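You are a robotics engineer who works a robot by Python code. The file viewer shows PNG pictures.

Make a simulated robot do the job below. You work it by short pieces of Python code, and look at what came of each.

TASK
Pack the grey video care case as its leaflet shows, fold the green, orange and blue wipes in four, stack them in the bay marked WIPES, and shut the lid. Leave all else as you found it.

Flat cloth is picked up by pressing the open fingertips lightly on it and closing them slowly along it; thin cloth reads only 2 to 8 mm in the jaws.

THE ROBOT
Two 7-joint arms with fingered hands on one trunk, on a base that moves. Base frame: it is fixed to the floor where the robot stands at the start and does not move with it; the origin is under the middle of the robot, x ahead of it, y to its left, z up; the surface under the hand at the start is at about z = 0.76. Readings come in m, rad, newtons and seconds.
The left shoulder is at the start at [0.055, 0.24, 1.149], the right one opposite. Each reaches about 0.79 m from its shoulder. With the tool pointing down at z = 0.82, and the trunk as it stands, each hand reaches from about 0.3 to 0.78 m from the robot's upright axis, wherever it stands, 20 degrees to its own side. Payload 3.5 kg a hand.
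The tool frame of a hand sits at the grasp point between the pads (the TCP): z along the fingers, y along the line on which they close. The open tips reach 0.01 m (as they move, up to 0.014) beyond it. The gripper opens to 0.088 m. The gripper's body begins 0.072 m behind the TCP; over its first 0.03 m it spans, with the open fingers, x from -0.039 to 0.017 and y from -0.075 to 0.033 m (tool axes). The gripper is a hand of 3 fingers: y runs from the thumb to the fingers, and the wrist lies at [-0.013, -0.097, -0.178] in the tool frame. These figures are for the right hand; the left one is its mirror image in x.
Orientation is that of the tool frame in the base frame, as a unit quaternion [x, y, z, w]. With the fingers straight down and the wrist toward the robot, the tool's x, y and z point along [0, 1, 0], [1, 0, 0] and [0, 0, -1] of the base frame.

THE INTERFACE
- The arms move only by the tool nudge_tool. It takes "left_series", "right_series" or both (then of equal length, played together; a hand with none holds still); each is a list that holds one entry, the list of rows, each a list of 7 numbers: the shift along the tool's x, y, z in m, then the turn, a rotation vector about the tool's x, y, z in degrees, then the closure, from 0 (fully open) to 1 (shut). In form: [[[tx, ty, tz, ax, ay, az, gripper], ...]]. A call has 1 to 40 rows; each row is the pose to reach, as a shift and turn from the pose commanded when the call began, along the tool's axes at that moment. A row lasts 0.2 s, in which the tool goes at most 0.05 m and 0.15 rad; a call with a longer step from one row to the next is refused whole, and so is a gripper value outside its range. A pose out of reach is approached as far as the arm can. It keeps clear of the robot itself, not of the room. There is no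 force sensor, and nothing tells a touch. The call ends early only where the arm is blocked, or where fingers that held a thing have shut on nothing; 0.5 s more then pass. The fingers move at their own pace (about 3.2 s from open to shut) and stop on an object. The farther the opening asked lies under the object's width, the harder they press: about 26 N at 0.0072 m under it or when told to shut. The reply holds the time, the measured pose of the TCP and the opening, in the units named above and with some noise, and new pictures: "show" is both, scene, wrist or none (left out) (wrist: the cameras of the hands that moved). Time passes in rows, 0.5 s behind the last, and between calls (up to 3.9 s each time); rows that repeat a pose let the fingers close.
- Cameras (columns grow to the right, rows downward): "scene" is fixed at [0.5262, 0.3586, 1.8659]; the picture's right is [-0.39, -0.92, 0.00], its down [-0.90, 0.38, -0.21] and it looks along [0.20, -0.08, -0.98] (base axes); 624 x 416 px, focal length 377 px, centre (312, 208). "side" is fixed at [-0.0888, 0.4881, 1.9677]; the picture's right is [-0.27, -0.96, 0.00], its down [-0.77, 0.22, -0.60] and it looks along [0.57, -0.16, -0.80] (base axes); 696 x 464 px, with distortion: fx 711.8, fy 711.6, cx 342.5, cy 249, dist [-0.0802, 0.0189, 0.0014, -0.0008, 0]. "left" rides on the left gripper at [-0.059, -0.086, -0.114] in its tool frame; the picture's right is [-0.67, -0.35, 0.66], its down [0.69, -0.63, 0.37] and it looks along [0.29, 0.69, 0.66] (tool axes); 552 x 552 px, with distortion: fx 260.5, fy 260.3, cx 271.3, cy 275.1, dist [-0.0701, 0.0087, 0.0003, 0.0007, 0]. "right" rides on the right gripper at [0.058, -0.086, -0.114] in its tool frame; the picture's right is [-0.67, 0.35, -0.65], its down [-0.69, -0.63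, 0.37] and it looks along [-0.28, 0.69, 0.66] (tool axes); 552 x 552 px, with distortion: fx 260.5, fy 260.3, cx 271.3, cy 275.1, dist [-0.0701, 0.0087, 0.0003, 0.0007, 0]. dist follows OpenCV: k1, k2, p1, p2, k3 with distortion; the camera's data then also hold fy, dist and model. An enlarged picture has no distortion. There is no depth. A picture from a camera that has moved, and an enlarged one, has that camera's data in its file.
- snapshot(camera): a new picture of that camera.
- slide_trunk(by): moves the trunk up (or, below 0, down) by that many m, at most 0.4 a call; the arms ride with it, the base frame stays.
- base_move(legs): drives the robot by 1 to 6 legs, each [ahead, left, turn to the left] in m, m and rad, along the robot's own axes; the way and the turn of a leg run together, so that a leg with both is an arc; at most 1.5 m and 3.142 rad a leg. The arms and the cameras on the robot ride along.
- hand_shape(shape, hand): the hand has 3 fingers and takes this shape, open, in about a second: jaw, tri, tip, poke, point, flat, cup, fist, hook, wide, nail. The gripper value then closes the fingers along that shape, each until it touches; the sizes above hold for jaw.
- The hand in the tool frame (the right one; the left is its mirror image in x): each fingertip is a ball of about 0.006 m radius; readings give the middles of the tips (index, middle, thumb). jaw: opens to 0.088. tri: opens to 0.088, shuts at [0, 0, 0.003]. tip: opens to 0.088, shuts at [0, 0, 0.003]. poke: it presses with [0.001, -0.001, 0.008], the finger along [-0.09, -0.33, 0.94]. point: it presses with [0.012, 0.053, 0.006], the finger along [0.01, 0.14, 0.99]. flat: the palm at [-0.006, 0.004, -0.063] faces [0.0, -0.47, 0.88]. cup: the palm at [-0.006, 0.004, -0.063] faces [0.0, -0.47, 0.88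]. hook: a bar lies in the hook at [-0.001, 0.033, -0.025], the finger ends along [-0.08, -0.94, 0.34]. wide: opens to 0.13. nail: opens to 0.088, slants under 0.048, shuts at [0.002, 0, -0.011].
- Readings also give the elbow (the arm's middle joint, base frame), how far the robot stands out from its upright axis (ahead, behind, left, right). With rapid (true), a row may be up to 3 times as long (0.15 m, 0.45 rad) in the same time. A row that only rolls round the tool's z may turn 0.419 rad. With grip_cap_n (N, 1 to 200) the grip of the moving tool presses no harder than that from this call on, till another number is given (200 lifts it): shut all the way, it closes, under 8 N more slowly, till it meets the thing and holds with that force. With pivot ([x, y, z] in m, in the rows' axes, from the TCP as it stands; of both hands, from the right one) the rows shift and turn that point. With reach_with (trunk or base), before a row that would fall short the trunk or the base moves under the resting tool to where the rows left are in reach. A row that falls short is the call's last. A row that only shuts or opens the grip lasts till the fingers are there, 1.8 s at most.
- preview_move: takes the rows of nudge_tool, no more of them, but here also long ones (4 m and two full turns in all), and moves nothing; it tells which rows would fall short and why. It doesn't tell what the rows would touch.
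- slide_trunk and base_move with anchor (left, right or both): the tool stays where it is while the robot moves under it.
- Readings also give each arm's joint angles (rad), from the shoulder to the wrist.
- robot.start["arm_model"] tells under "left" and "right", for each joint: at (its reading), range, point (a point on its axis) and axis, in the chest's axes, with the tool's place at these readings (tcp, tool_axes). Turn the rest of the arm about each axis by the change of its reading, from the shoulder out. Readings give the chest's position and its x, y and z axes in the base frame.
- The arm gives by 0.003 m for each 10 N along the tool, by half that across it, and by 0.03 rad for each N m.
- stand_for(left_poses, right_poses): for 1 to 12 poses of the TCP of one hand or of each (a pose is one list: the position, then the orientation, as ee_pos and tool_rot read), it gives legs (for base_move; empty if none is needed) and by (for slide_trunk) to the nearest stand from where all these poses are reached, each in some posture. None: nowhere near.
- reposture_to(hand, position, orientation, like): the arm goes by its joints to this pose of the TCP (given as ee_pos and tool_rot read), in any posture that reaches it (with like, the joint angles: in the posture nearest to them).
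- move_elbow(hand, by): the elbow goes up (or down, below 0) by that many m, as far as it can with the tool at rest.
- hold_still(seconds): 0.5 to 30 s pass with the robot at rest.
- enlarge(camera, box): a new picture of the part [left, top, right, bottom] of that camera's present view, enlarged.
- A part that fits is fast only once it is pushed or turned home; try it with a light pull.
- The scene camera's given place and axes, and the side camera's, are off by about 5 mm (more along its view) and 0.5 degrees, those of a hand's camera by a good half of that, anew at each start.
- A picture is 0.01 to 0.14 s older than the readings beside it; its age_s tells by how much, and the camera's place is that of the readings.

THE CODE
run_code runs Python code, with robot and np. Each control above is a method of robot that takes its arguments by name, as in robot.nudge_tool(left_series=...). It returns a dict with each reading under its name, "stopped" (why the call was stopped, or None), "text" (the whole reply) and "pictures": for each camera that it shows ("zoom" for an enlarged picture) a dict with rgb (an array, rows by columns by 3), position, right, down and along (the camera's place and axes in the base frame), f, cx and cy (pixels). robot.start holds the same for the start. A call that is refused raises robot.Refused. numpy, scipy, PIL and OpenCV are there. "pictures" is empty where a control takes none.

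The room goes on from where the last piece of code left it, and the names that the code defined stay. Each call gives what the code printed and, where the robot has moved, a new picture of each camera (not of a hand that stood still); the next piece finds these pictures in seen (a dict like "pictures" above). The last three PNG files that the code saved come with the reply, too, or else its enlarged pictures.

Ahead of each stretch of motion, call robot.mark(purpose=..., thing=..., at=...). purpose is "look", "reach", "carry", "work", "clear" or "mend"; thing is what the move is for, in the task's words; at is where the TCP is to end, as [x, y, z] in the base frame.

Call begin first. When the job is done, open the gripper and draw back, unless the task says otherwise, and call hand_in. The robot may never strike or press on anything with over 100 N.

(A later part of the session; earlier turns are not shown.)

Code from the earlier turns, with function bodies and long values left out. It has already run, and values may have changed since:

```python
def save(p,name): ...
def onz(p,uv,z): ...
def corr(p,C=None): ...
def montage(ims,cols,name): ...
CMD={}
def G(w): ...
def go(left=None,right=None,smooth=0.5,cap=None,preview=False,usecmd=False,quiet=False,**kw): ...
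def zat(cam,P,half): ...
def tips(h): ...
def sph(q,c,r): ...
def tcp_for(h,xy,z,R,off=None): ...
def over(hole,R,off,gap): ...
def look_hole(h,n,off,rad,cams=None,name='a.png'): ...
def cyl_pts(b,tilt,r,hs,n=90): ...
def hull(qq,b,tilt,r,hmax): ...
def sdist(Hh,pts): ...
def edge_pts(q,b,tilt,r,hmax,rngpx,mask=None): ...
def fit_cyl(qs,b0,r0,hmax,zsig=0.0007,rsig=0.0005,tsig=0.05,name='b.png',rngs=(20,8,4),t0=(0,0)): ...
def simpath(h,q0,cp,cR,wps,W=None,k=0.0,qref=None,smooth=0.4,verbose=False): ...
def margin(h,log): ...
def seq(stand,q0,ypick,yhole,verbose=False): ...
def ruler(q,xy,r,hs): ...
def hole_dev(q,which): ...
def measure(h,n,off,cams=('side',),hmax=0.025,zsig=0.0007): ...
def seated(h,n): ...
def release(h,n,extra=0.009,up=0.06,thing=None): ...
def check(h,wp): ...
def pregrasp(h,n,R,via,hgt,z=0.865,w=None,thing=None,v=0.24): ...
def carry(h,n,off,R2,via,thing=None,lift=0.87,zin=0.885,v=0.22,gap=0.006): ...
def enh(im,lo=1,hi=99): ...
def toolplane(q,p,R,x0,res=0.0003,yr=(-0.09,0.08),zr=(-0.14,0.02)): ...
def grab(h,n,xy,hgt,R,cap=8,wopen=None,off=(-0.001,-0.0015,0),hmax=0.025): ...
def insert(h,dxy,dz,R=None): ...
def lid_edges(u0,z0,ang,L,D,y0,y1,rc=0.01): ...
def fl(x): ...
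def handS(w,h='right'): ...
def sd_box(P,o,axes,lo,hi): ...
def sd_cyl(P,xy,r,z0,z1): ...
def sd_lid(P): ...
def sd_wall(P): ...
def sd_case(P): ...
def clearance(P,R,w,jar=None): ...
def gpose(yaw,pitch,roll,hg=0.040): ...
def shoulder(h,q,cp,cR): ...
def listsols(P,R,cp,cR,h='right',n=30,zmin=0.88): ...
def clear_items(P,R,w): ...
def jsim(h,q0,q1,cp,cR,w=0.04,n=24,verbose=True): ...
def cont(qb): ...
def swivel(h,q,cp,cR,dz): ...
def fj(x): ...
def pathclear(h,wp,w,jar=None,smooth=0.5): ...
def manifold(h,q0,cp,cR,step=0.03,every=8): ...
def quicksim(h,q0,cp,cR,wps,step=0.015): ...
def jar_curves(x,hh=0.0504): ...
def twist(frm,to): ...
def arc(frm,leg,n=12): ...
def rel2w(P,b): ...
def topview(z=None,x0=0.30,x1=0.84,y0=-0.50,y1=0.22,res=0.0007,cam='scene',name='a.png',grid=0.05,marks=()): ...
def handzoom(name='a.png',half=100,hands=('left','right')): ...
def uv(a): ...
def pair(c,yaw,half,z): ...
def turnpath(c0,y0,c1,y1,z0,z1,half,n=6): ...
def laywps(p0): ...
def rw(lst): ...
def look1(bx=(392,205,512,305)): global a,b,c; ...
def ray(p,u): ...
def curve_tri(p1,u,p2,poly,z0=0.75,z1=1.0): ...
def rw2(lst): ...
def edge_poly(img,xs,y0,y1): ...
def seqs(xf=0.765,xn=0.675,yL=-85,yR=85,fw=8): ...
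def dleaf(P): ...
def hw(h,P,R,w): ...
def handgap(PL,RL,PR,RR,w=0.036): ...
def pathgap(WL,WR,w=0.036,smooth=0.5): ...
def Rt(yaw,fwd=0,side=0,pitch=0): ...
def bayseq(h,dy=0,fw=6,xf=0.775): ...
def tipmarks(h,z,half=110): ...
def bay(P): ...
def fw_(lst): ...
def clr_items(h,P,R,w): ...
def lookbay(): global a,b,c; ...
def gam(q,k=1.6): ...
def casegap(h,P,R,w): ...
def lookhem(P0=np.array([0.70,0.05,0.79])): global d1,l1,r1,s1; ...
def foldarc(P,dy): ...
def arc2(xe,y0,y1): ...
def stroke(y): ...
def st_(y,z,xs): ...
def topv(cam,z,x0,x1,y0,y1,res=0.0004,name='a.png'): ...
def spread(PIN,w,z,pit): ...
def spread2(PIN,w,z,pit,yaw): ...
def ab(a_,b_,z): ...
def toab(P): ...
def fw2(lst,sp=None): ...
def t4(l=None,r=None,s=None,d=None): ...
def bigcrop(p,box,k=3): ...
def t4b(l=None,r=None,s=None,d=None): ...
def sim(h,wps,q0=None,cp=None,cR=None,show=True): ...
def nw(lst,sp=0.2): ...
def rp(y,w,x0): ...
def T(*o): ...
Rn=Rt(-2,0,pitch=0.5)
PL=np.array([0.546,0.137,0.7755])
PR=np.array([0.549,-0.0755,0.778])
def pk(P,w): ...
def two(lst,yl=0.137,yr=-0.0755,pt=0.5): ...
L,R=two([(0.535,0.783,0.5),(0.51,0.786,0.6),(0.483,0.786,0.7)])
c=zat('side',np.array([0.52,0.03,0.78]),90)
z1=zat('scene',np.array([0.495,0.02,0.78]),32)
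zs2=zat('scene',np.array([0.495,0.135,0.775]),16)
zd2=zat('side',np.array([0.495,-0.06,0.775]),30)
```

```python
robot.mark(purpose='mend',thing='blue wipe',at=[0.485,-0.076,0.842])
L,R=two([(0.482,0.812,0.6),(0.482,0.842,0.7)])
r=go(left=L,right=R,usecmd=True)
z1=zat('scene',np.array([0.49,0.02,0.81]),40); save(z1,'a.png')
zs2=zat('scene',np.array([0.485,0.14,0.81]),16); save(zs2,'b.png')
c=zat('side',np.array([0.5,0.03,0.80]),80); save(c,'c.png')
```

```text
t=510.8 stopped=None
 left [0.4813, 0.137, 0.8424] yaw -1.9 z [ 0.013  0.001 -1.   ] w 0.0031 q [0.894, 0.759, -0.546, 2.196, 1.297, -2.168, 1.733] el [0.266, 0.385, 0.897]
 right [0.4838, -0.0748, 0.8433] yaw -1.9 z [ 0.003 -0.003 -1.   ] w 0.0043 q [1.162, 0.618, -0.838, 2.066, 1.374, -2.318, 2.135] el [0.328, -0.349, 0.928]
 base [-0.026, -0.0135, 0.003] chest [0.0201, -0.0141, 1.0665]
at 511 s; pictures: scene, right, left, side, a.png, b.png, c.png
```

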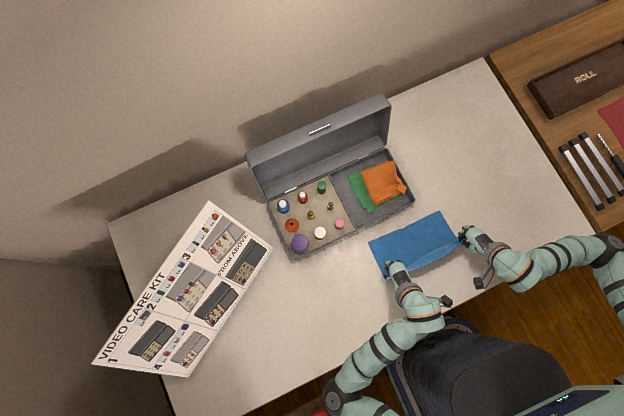

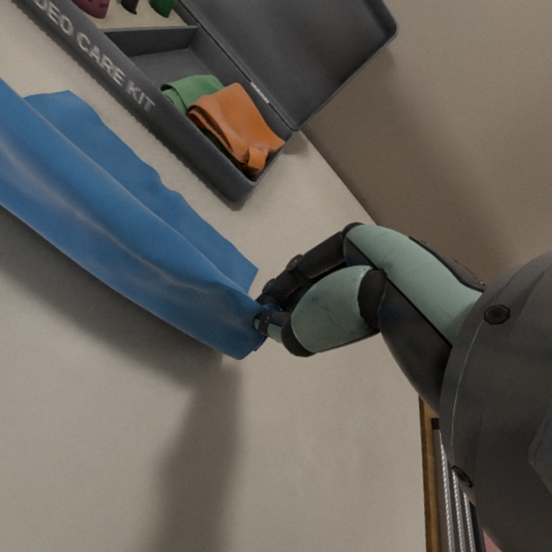

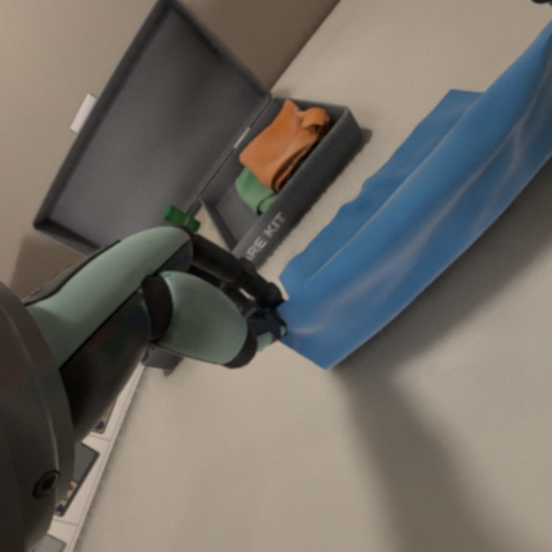

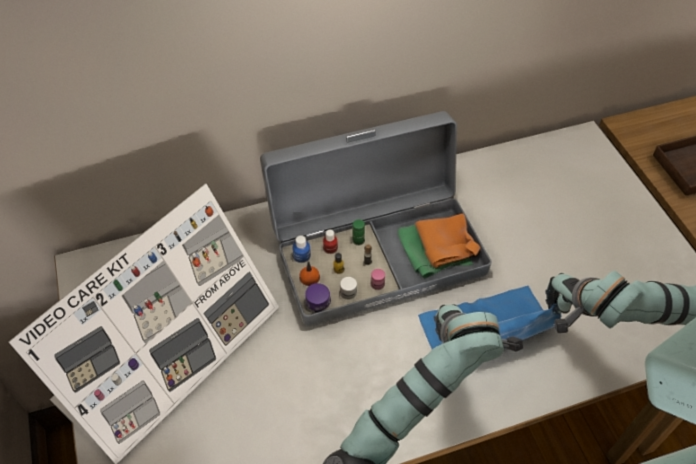

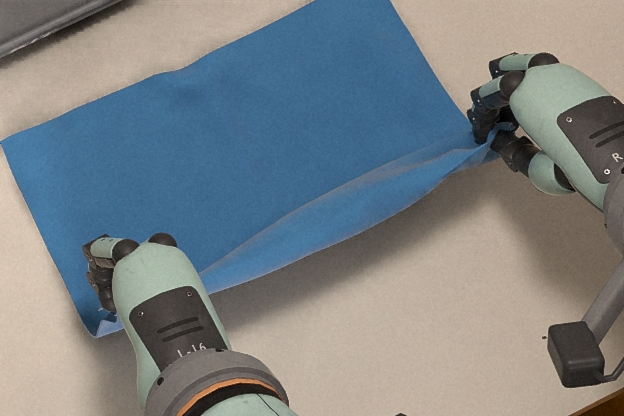

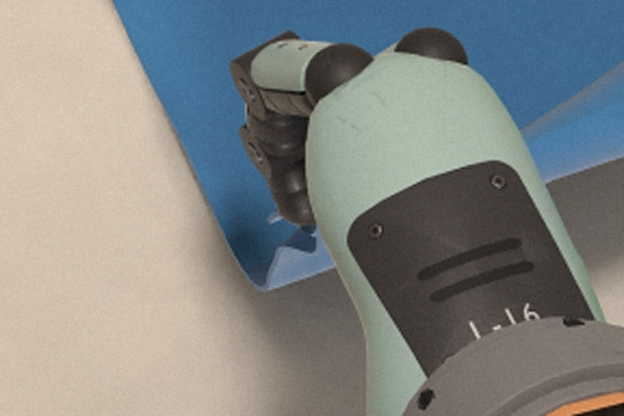

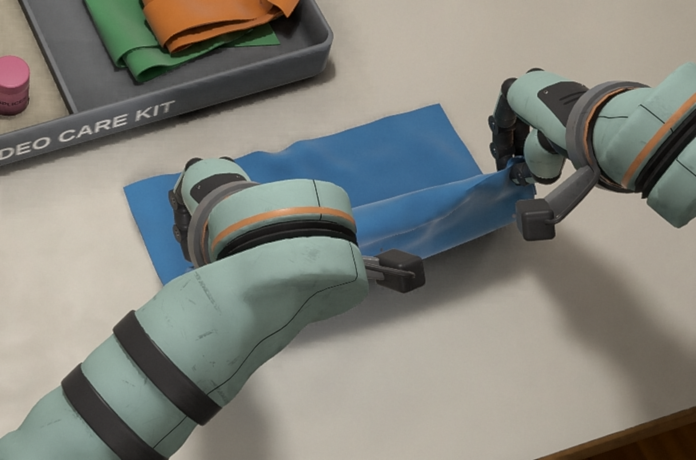

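```python
for h,y,yw in (('left',0.137,-2),('right',-0.0755,-2)):
    s=1 if h=='left' else -1
    sim(h,[((0.45,y,0.82),Rt(yw,0,pitch=-3)),((0.405,y,0.785),Rt(yw,0,pitch=-5)),((0.42,y,0.82),Rt(yw,0,pitch=0)),((0.445,y-s*0.015,0.771),Rt(-8*s,0,pitch=0)),((0.40,y-s*0.01,0.771),Rt(-8*s,0,pitch=0)),((0.385,y-s*0.01,0.771),Rt(-8*s,0,pitch=0)),((0.475,y,0.80),Rt(0,0,pitch=0))])
```

```text
l [0.45  0.137 0.82 ] [ 0.83  0.77 -0.57  2.24  1.33 -2.19  1.79] err 0.0 (0.27, 4) el [0.252 0.391 0.887]
l [0.405 0.137 0.785] [ 0.71  0.78 -0.63  2.35  1.25 -2.19  1.84] err 0.0 (0.17, 4) el [0.221 0.4   0.868]
l [0.42  0.137 0.82 ] [ 0.77  0.79 -0.6   2.38  1.28 -2.24  1.87] err 0.0 (0.13, 4) el [0.236 0.4   0.88 ]
l [0.445 0.122 0.771] [ 0.72  0.75 -0.66  2.22  1.02 -1.91  1.56] err 0.0 (0.15, 4) el [0.225 0.392 0.864]
l [0.4   0.127 0.771] [ 0.63  0.78 -0.67  2.38  1.01 -2.    1.65] err 0.0 (0.14, 4) el [0.201 0.404 0.857]
l [0.385 0.127 0.771] [ 0.61  0.78 -0.68  2.43  1.01 -2.03  1.68] err 0.0 (0.09, 4) el [0.194 0.406 0.854]
l [0.475 0.137 0.8  ] [ 0.8   0.73 -0.59  2.16  1.13 -2.06  1.69] err 0.0 (0.11, 4) el [0.247 0.383 0.874]
r [ 0.45  -0.076  0.82 ] [ 1.11  0.62 -0.88  2.13  1.4  -2.35  2.21] err 0.0 (0.39, 4) el [ 0.318 -0.355  0.913]
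r [ 0.405 -0.076  0.785] [ 1.02  0.62 -0.96  2.22  1.37 -2.39  2.33] err 0.0 (0.29, 4) el [ 0.3   -0.36   0.891]
r [ 0.42  -0.076  0.82 ] [ 1.09  0.63 -0.94  2.25  1.42 -2.47  2.39] err 0.0 (0.26, 4) el [ 0.314 -0.358  0.909]
r [ 0.445 -0.06   0.771] [ 1.02  0.63 -0.98  2.11  1.06 -2.    1.9 ] err 0.0 (0.28, 4) el [ 0.299 -0.363  0.892]
r [ 0.4   -0.066  0.771] [ 0.96  0.63 -1.01  2.26  1.08 -2.16  2.04] err 0.0 (0.26, 4) el [ 0.286 -0.369  0.879]
r [ 0.385 -0.066  0.771] [ 0.94  0.63 -1.03  2.3   1.1  -2.22  2.09] err 0.0 (0.21, 4) el [ 0.281 -0.369  0.874]
r [ 0.475 -0.076  0.8  ] [ 1.07  0.62 -0.9   2.05  1.18 -2.14  2.01] err 0.0 (0.23, 4) el [ 0.311 -0.358  0.905]
at 511 s; pictures: none, as the robot has not moved
```

```python
robot.mark(purpose='mend',thing='blue wipe',at=[0.408,-0.076,0.785])
L,R=two([(0.45,0.832,0.6,-3),(0.42,0.808,0.7,-5),(0.403,0.787,0.7,-5)])
for W in (L,R):
    P_,R_=W[-1][0],W[-1][1]
    W+= [(P_,R_,G(0.024),('t',0.2)),(P_+[0,0,0.002],R_,None,('t',1.0)),(P_+[0.008,0,0.025],Rt(-2,0,pitch=-3),None,('t',0.6)),(P_+[0.035,0,0.035],Rt(-2,0,pitch=0),None,('t',0.6))]
r=go(left=L,right=R,usecmd=True)
topview(0.765,0.32,0.66,-0.16,0.22,0.0005,'scene','a.png',0.02)
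zl=zat('left',np.array([0.41,0.11,0.77]),130); zr=zat('right',np.array([0.41,-0.05,0.77]),130); montage([zl['rgb'],zr['rgb']],2,'b.png')
c=zat('side',np.array([0.45,0.03,0.78]),90); save(c,'c.png')
```

```text
t=516.5 stopped=None
 left [0.4373, 0.1374, 0.8218] yaw -2.1 z [-0.001 -0.004 -1.   ] w 0.0234 q [0.808, 0.801, -0.597, 2.334, 1.281, -2.194, 1.838] el [0.244, 0.4, 0.888]
 right [0.44, -0.0751, 0.8234] yaw -1.9 z [-0.003 -0.003 -1.   ] w 0.023 q [1.124, 0.642, -0.927, 2.203, 1.403, -2.395, 2.309] el [0.319, -0.358, 0.919]
 base [-0.026, -0.0135, 0.003] chest [0.0198, -0.0141, 1.0665]
at 517 s; pictures: scene, right, left, side, a.png, b.png, c.png
```

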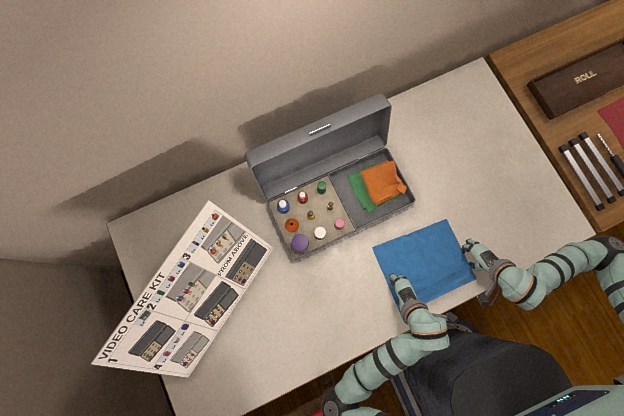

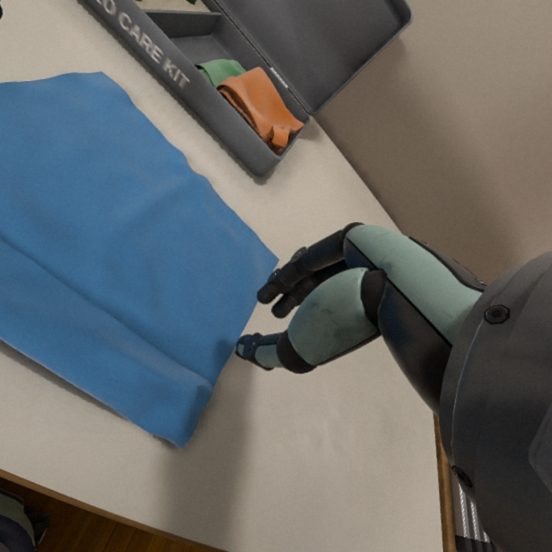

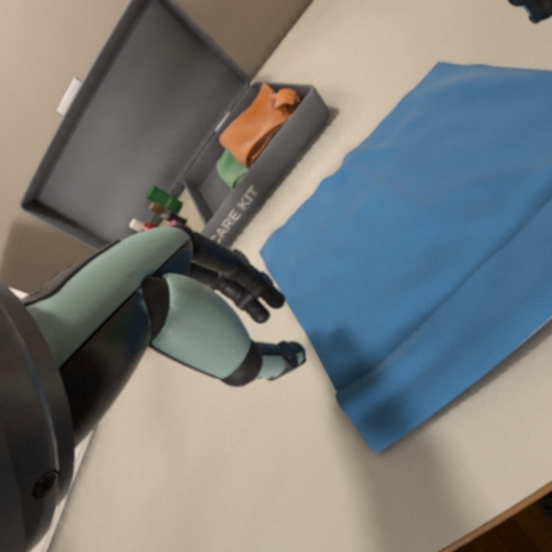

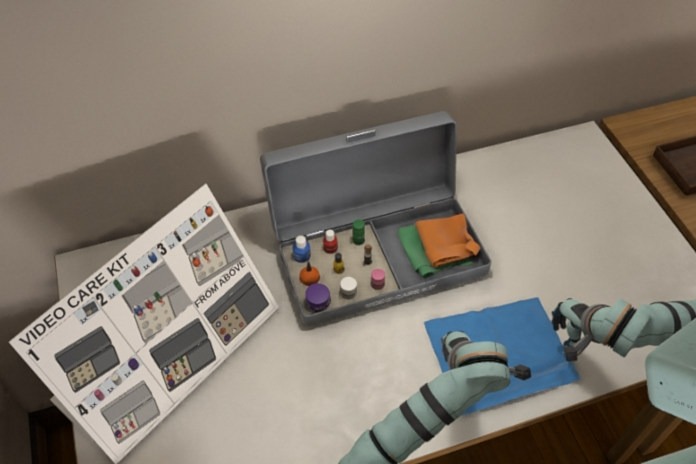

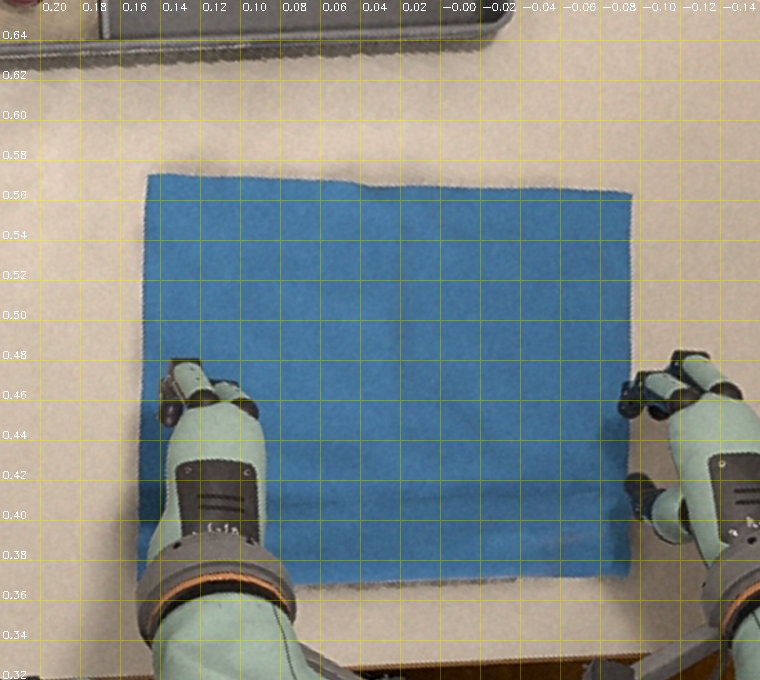

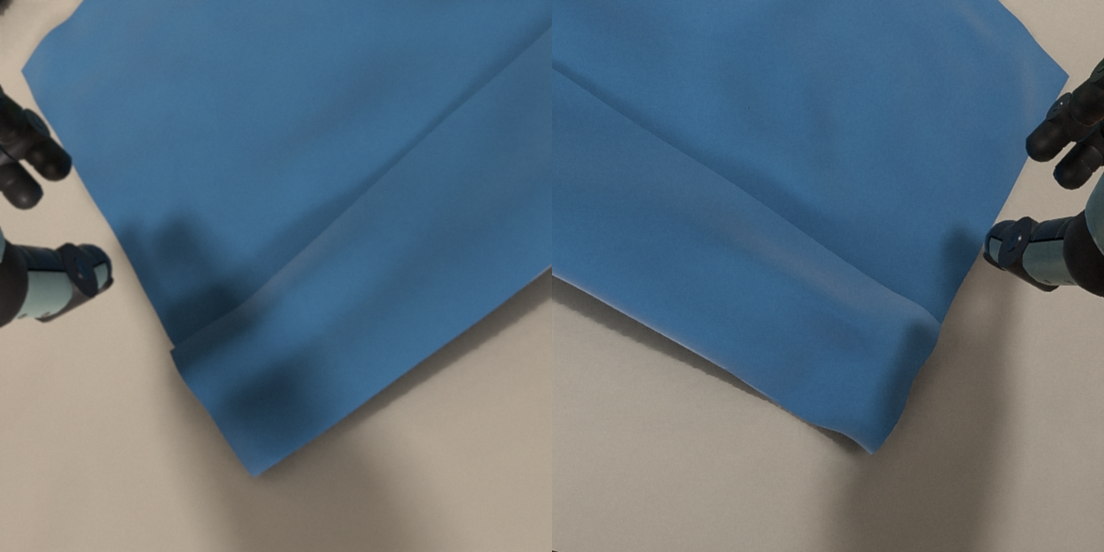

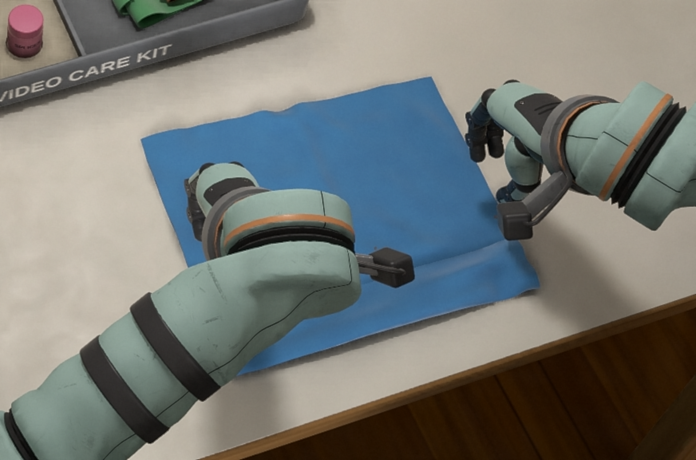

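```python
robot.mark(purpose='reach',thing='blue wipe',at=[0.453,-0.076,0.768])
RLb=Rt(-2,0,pitch=0.5); RRb=Rt(0,0,pitch=0)
PL=np.array([0.457,0.129,0.7685]); PR=np.array([0.452,-0.076,0.768])
L=[(PL+[0,0,0.022],RLb,G(0.046),('t',1.0)),(PL+[0,0,0.008],RLb,None,('t',0.4)),(PL,RLb,None,('t',0.6))]
R=[(PR+[0,0,0.022],RRb,G(0.046),('t',1.0)),(PR+[0,0,0.008],RRb,None,('t',0.4)),(PR,RRb,None,('t',0.6))]
r=go(left=L,right=R,usecmd=True)
for h in ('left','right'): print(h,np.round(tips(h),4).tolist())
handzoom('b.png',half=130)
```

```text
t=519.3 stopped=None
 left [0.4561, 0.1286, 0.7707] yaw -2.3 z [ 0.01   0.001 -1.   ] w 0.0452 q [0.747, 0.744, -0.675, 2.199, 1.011, -1.97, 1.672] el [0.231, 0.39, 0.866]
 right [0.4508, -0.0759, 0.7698] yaw -0.2 z [ 0.003 -0.    -1.   ] w 0.0452 q [1.018, 0.637, -0.979, 2.11, 1.098, -2.119, 2.07] el [0.298, -0.365, 0.893]
 base [-0.026, -0.0135, 0.003] chest [0.0189, -0.0143, 1.0668]
left [[0.4853, 0.1221, 0.7684], [0.485, 0.1371, 0.7682], [0.4277, 0.1296, 0.767]]
right [[0.4799, -0.0712, 0.7655], [0.4798, -0.0856, 0.7669], [0.4213, -0.0755, 0.7664]]
at 519 s; pictures: scene, right, left, side, b.png
```

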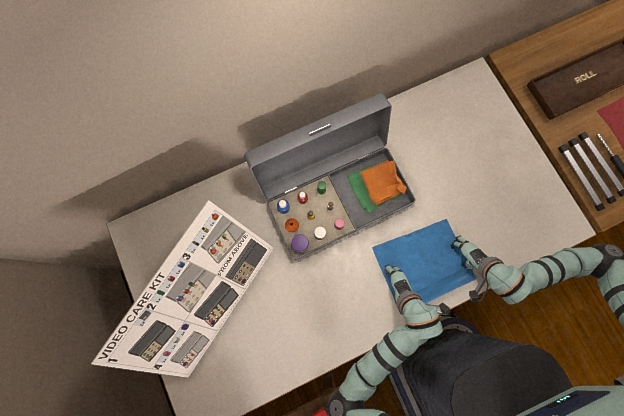

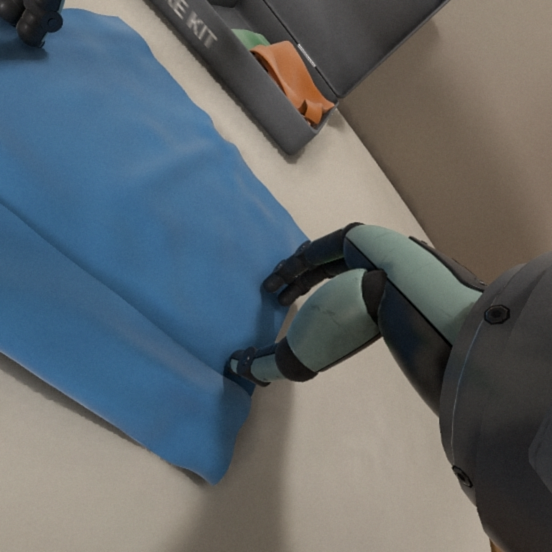

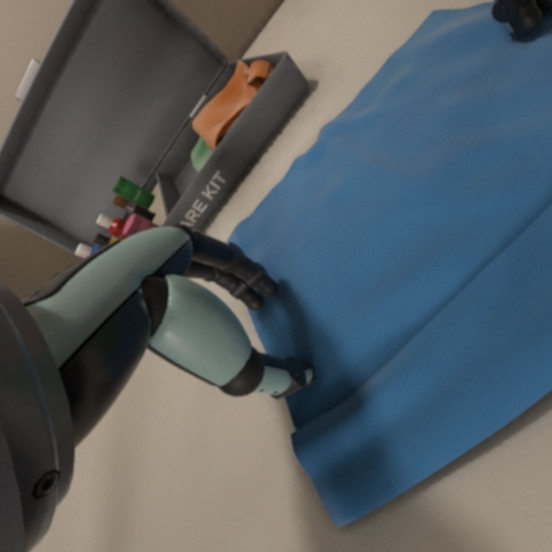

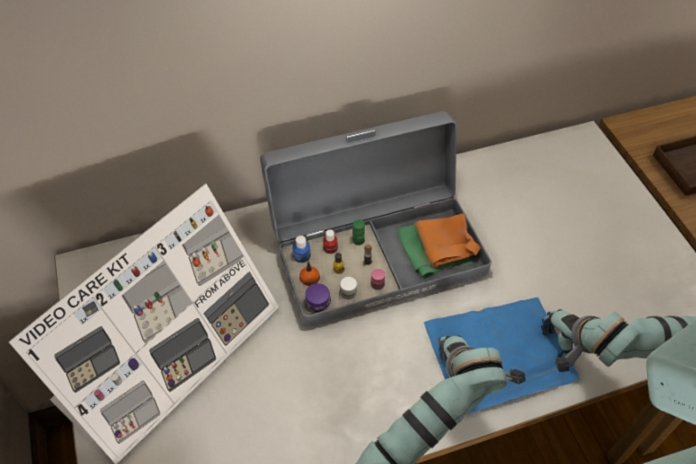

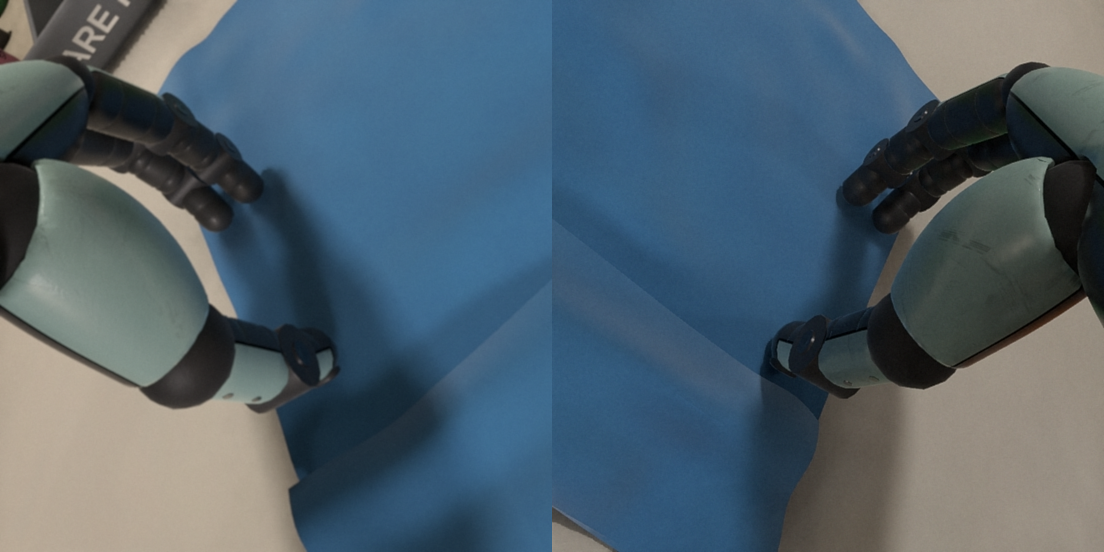

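```python
robot.mark(purpose='work',thing='blue wipe',at=[0.452,-0.076,0.768])
RLb=Rt(-2,0,pitch=0.0)
def cl(P,R_): return [(P+[0,0,-0.0005],R_,G(0.01),('t',1.9)),(P,R_,1.0,('t',0.5)),(P,R_,1.0,('t',0.6))]
r=go(left=cl(PL,RLb),right=cl(PR,RRb),usecmd=True)
for h in ('left','right'): print(h,np.round(tips(h),4).tolist())
handzoom('b.png',half=130)
```

```text
t=524.6 stopped=None
 left [0.4562, 0.1286, 0.7698] yaw -2.3 z [ 0.01   0.001 -1.   ] w 0.0066 q [0.745, 0.744, -0.675, 2.197, 1.009, -1.967, 1.67] el [0.231, 0.39, 0.866]
 right [0.4506, -0.0759, 0.7694] yaw -0.2 z [ 0.003 -0.    -1.   ] w 0.007 q [1.018, 0.637, -0.979, 2.112, 1.094, -2.117, 2.07] el [0.298, -0.365, 0.893]
 base [-0.026, -0.0135, 0.003] chest [0.0191, -0.0143, 1.0666]
left [[0.4654, 0.1239, 0.7674], [0.4634, 0.1376, 0.7677], [0.4527, 0.1261, 0.7694]]
right [[0.4611, -0.0716, 0.7666], [0.4601, -0.0854, 0.7676], [0.4488, -0.0754, 0.7694]]
at 525 s; pictures: scene, right, left, side, b.png
```

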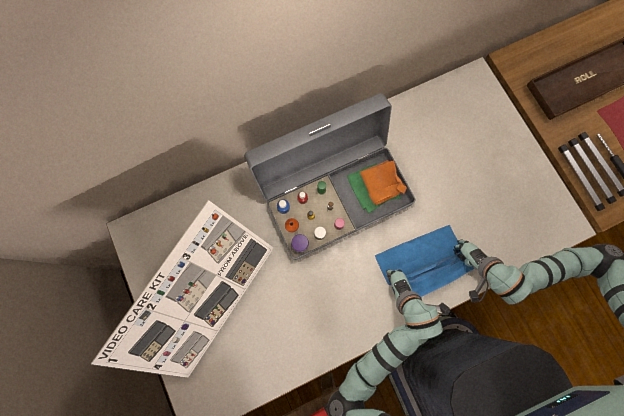

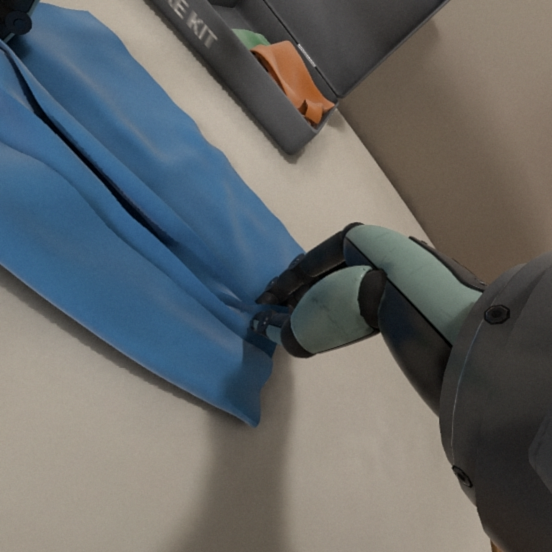

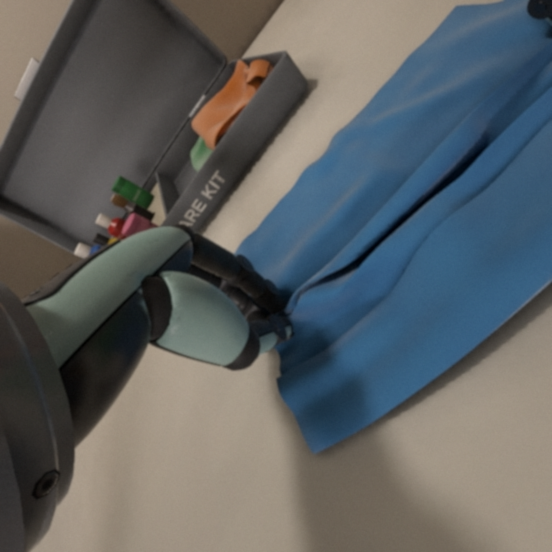

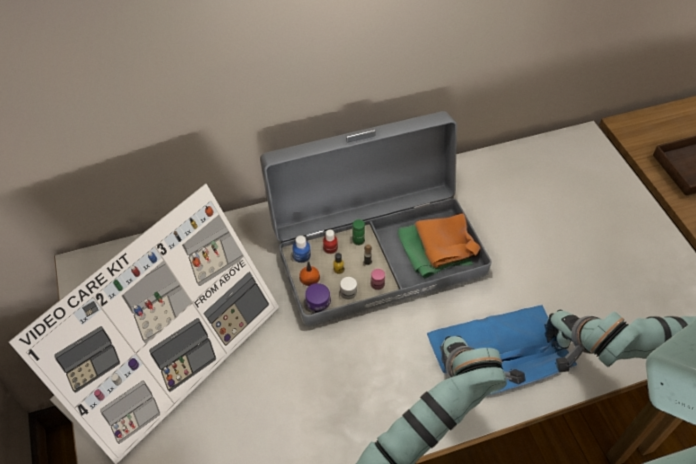

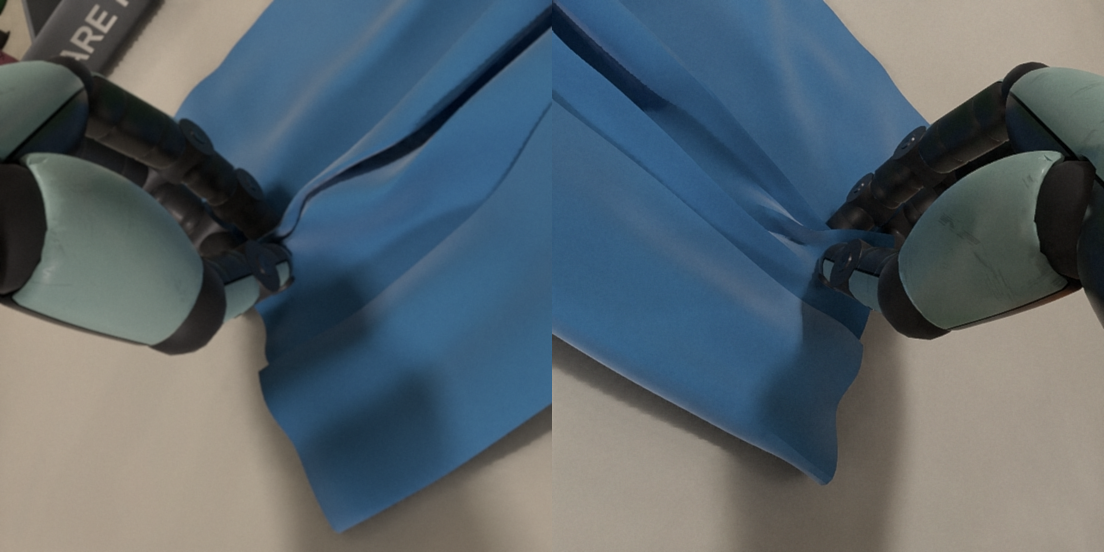

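```python
robot.mark(purpose='work',thing='blue wipe',at=[0.485,-0.076,0.90])
L=[(np.array([0.462,0.129,0.81]),Rt(-2,0,pitch=0),None,('t',0.7)),(np.array([0.485,0.129,0.90]),Rt(-2,0,pitch=-3),None,('t',1.0))]
R=[(np.array([0.458,-0.076,0.81]),Rt(0,0,pitch=0),None,('t',0.7)),(np.array([0.485,-0.076,0.90]),Rt(0,0,pitch=-3),None,('t',1.0))]
check('left',L); check('right',R)
r=go(left=L,right=R,usecmd=True)
c=zat('side',np.array([0.48,0.03,0.84]),80); save(c,'c.png')
a=zat('scene',np.array([0.48,0.03,0.85]),48); save(a,'a.png')
zl=zat('left',np.array([0.47,0.09,0.83]),130); zr=zat('right',np.array([0.47,-0.04,0.83]),130); montage([zl['rgb'],zr['rgb']],2,'b.png')
```

```text
sim [ 1.1   0.81 -0.55  2.13  1.63 -2.32  1.89] err 0.0 (0.31, 4) elbow zmin 0.869
sim [ 1.32  0.68 -0.81  2.03  1.64 -2.35  2.16] err 0.0 (0.4, 4) elbow zmin 0.897
t=527.3 stopped=None
 left [0.484, 0.1293, 0.9002] yaw -1.9 z [-0.05  -0.003 -0.999] w 0.0066 q [1.1, 0.808, -0.548, 2.154, 1.641, -2.335, 1.915] el [0.302, 0.382, 0.949]
 right [0.4838, -0.0755, 0.9001] yaw 0.0 z [-0.054  0.003 -0.999] w 0.0066 q [1.321, 0.679, -0.798, 2.054, 1.665, -2.379, 2.189] el [0.348, -0.352, 0.979]
 base [-0.026, -0.0135, 0.003] chest [0.02, -0.0142, 1.0674]
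at 528 s; pictures: scene, right, left, side, c.png, a.png, b.png
```

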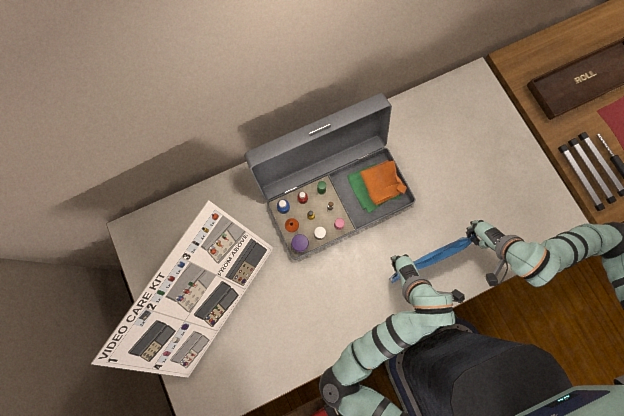

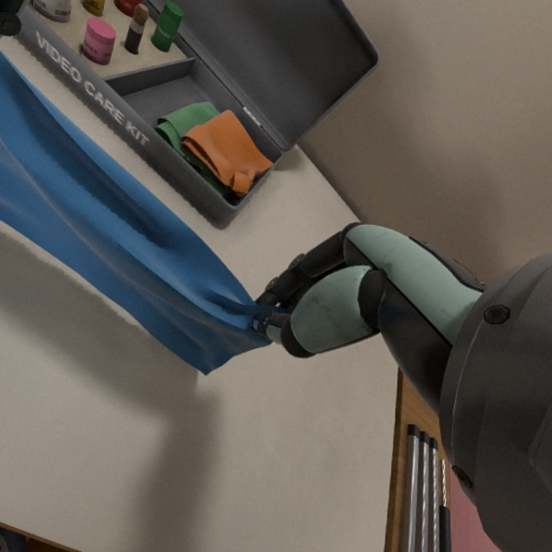

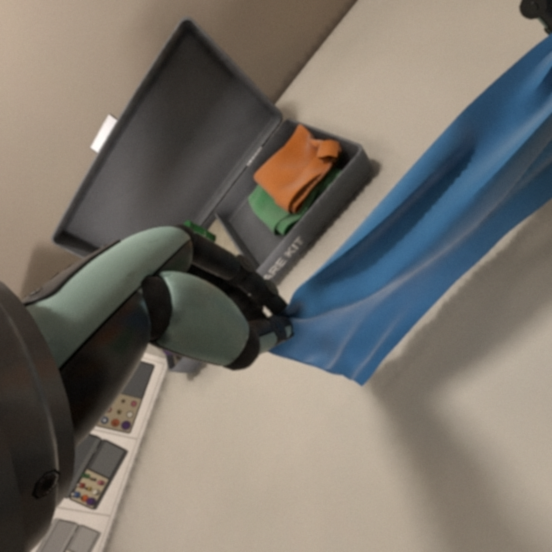

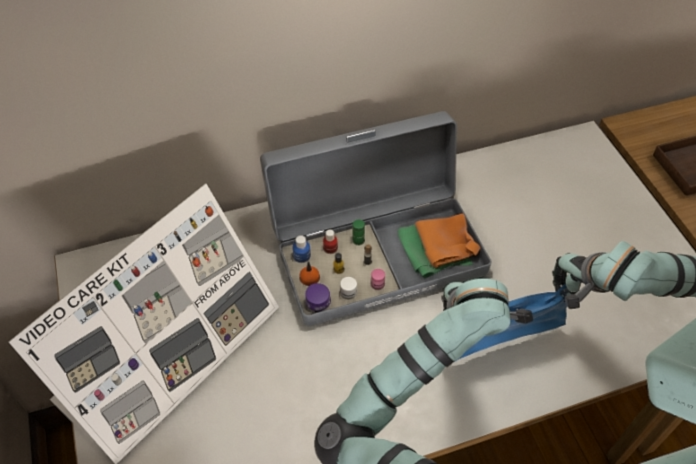

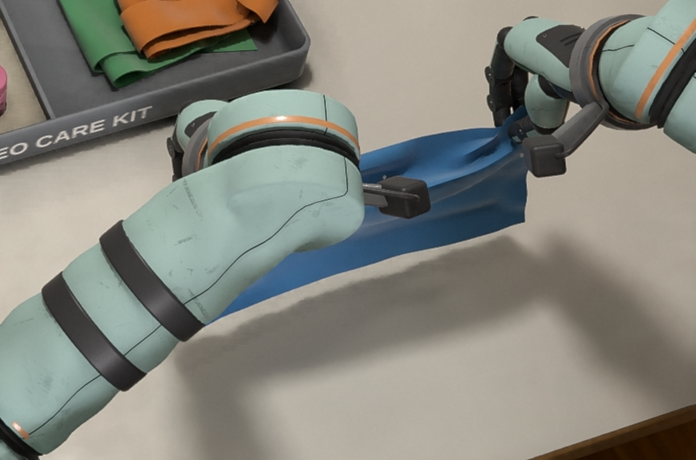

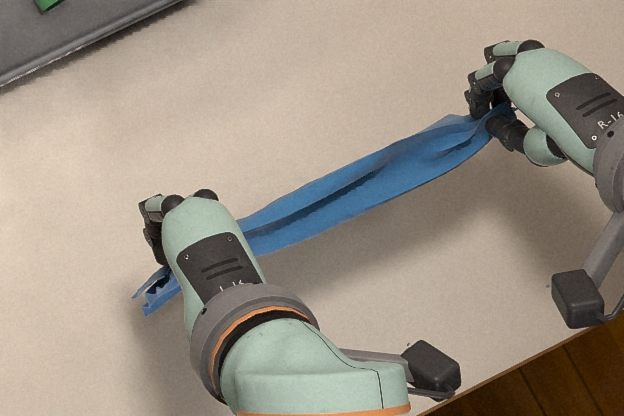

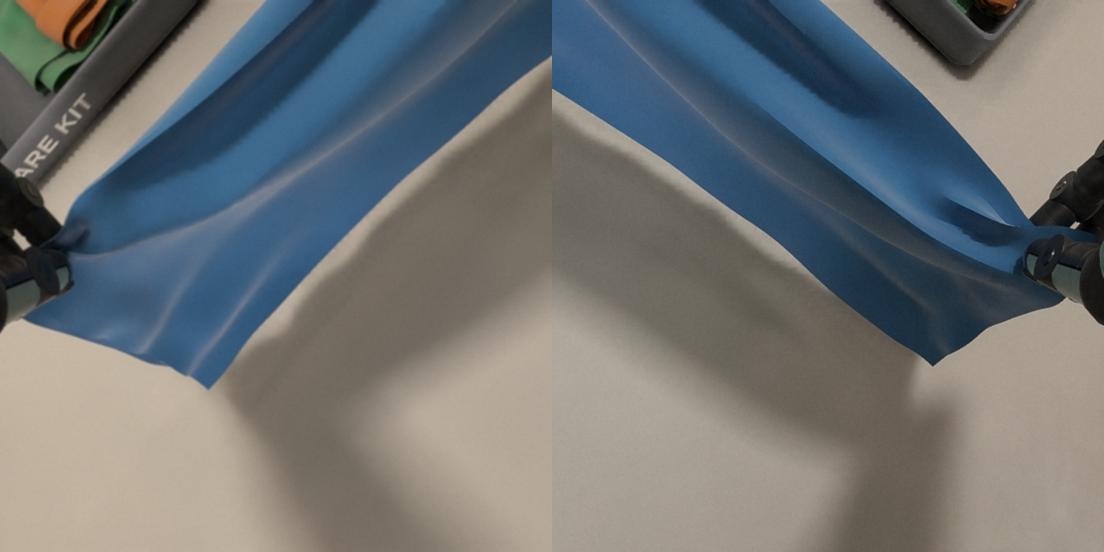

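```python
print('near R',T((zr,(381,365)),(c,(524,222))))
print('near L',T((zl,(209,389)),(a,(146,315))))
print('near mid',T((zr,(250,262)),(c,(410,252))))
for u in [(133,297),(447,115)]: print([onz(corr(a),u,z).round(3).tolist() for z in (0.80,0.81,0.82)])
z=zat('scene',np.array([0.48,0.15,0.84]),14); save(z,'a.png')
```

```text
near R (array([ 0.4671, -0.0972,  0.8098]), [0.0002, 0.0002])
near L (array([0.4575, 0.1417, 0.7932]), [0.0002, 0.0002])
near mid (array([ 0.4795, -0.0295,  0.7788]), [0.002, 0.002])
[[0.472, 0.146, 0.8], [0.472, 0.148, 0.81], [0.473, 0.15, 0.82]]
[[0.498, -0.096, 0.8], [0.498, -0.092, 0.81], [0.498, -0.087, 0.82]]
at 528 s; pictures: a.png
```

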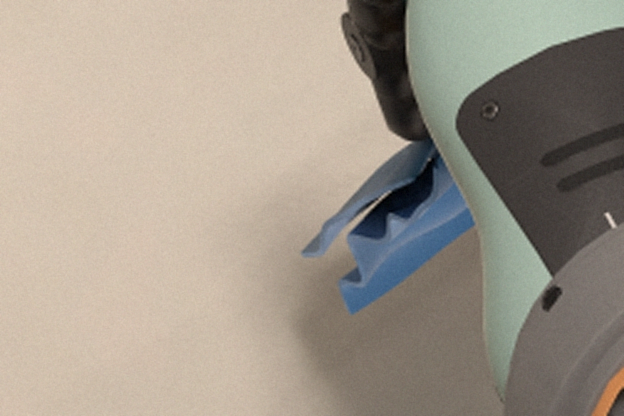

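```python
robot.mark(purpose='work',thing='blue wipe',at=[0.566,-0.076,0.784])
def tw(lst):
    L=[];R=[]
    for x,z,pt,t in lst:
        L.append((np.array([x,0.129,z]),Rt(-2,0,pitch=pt),None,('t',t))); R.append((np.array([x+0.002,-0.076,z]),Rt(0,0,pitch=pt),None,('t',t)))
    return L,R
L,R=tw([(0.472,0.872,-4,0.7),(0.51,0.847,-9,0.9),(0.545,0.816,-14,0.8),(0.566,0.785,-18,0.8)])
print(casegap('left',L[-1][0],L[-1][1],0.036),casegap('right',R[-1][0],R[-1][1],0.036))
check('left',L); check('right',R)
r=go(left=L,right=R,usecmd=True)
topview(0.765,0.40,0.68,-0.16,0.22,0.0005,'scene','a.png',0.02)
handzoom('b.png',half=200)
```

```text
{'front': 0.015, 'right': 0.135, 'back': 0.197, 'div': 0.013} {'front': 0.023, 'right': 0.036, 'back': 0.205, 'div': 0.196}
sim [ 1.08  0.56 -0.55  1.5   1.36 -2.02  1.36] err 0.0 (0.35, 4) elbow zmin 0.908
sim [ 1.23  0.45 -0.74  1.39  1.36 -1.97  1.54] err 0.0 (0.46, 4) elbow zmin 0.929
t=532.5 stopped=None
 left [0.5659, 0.1287, 0.7856] yaw -2.2 z [-0.3    0.007 -0.954] w 0.0062 q [1.08, 0.572, -0.562, 1.529, 1.375, -2.023, 1.379] el [0.312, 0.323, 0.91]
 right [0.5671, -0.0763, 0.7849] yaw -0.3 z [-0.303 -0.001 -0.953] w 0.0062 q [1.225, 0.469, -0.744, 1.424, 1.372, -1.99, 1.569] el [0.342, -0.303, 0.93]
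 base [-0.026, -0.0135, 0.003] chest [0.0206, -0.0143, 1.0672]
at 533 s; pictures: scene, right, left, side, a.png, b.png
```

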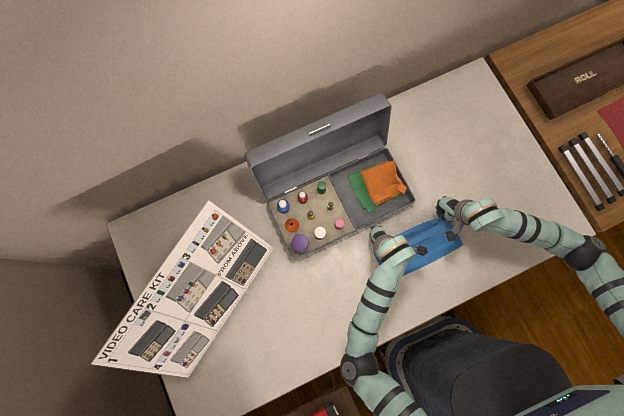

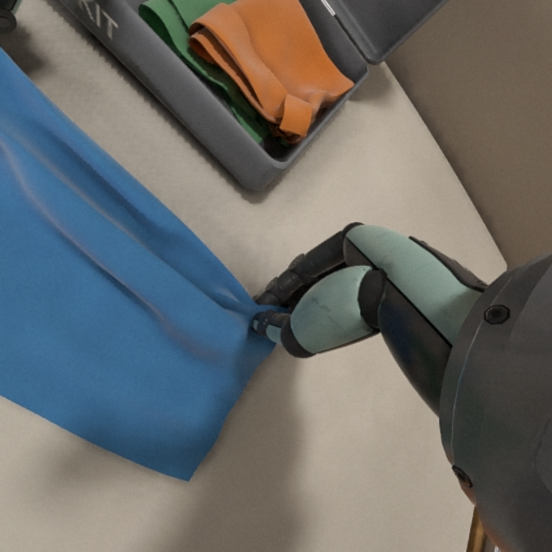

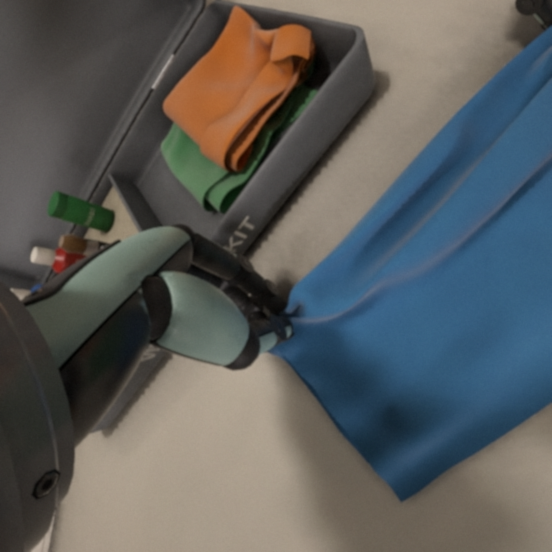

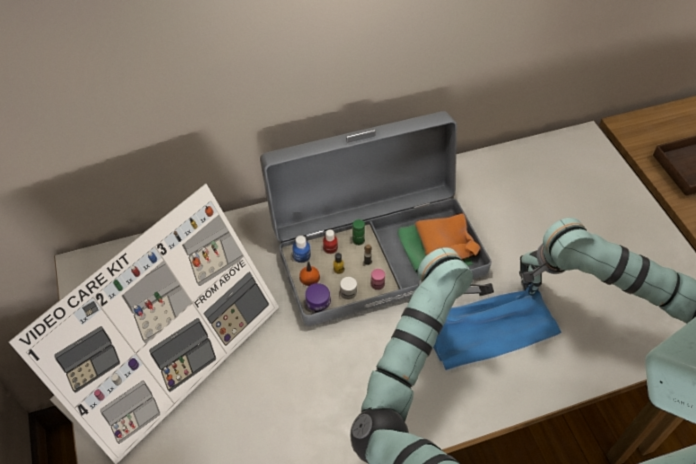

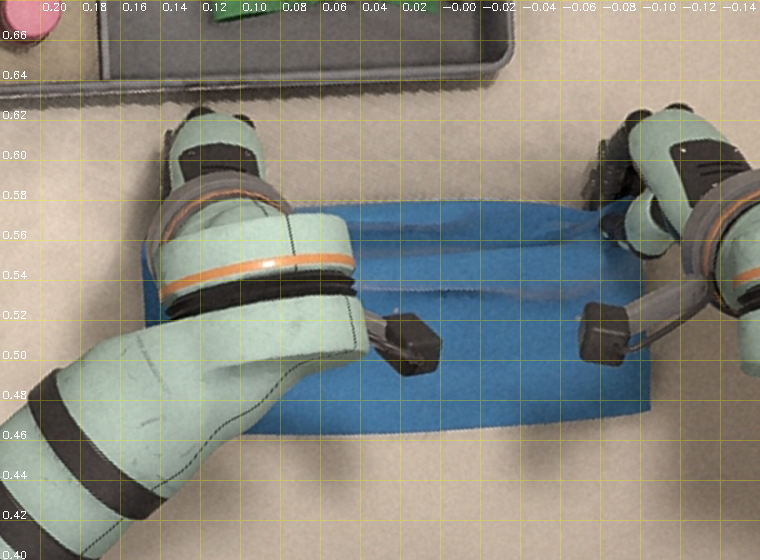

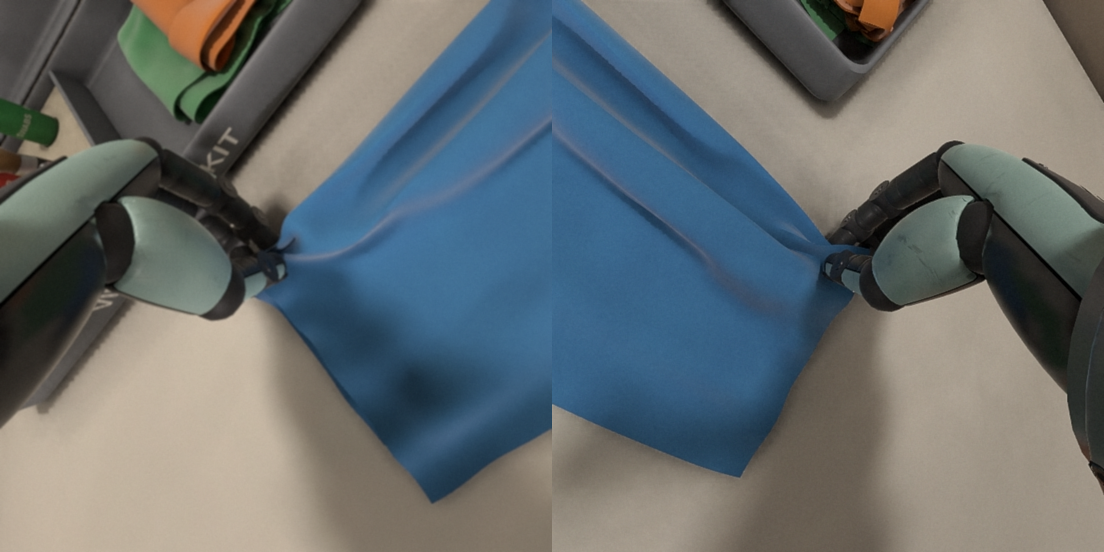

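```python
robot.mark(purpose='clear',thing='blue wipe',at=[0.49,-0.06,0.84])
pL,RL=CMD['left']; pR,RR=CMD['right']
L=[(pL,RL,G(0.036),('t',0.2)),(pL+[-0.002,0,0.003],RL,None,('t',1.3)),(pL+[-0.002,0,0.035],Rt(-4,0,pitch=-12),None,('t',0.7)),(np.array([0.565,0.11,0.84]),Rt(-45,0,pitch=-3),G(0.042),('t',1.3)),(np.array([0.562,0.085,0.835]),Rt(-84,0,pitch=1),None,('t',1.3))]
R=[(pR,RR,G(0.036),('t',0.2)),(pR+[-0.002,0,0.003],RR,None,('t',1.3)),(pR+[-0.002,0,0.035],Rt(3,0,pitch=-12),None,('t',0.7)),(np.array([0.52,-0.07,0.84]),Rt(46,0,pitch=-3),G(0.042),('t',1.3)),(np.array([0.485,-0.05,0.835]),Rt(88,0,pitch=1),None,('t',1.3))]
check('left',L); check('right',R); g_=pathgap(L,R,0.042); print(g_); assert g_>0.012
r=go(left=L,right=R,usecmd=True)
topview(0.765,0.40,0.68,-0.16,0.22,0.0005,'scene','a.png',0.02)
zl=zat('left',np.array([0.52,0.03,0.77]),200); zr=zat('right',np.array([0.52,0.0,0.77]),200); montage([zl['rgb'],zr['rgb']],2,'b.png')
c=zat('side',np.array([0.52,0.03,0.78]),90); save(c,'c.png')
```

```text
sim [ 1.12  0.53 -0.38  1.35  1.9  -1.86 -0.22] err 0.0 (0.84, 6) elbow zmin 0.908
sim [ 1.07  0.58 -0.56  1.69  1.87 -1.72 -0.02] err 0.0 (0.71, 4) elbow zmin 0.908
0.0489
t=539.2 stopped=None
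 left [0.5615, 0.0847, 0.8354] yaw -84.2 z [ 0.003 -0.018 -1.   ] w 0.0406 q [1.117, 0.538, -0.377, 1.379, 1.902, -1.862, -0.204] el [0.321, 0.313, 0.917]
 right [0.4839, -0.0502, 0.835] yaw 87.9 z [-0.002  0.02  -1.   ] w 0.041 q [1.066, 0.583, -0.552, 1.714, 1.869, -1.731, -0.002] el [0.314, -0.352, 0.907]
 base [-0.026, -0.0135, 0.003] chest [0.0206, -0.0145, 1.0669]
at 539 s; pictures: scene, right, left, side, a.png, b.png, c.png
```

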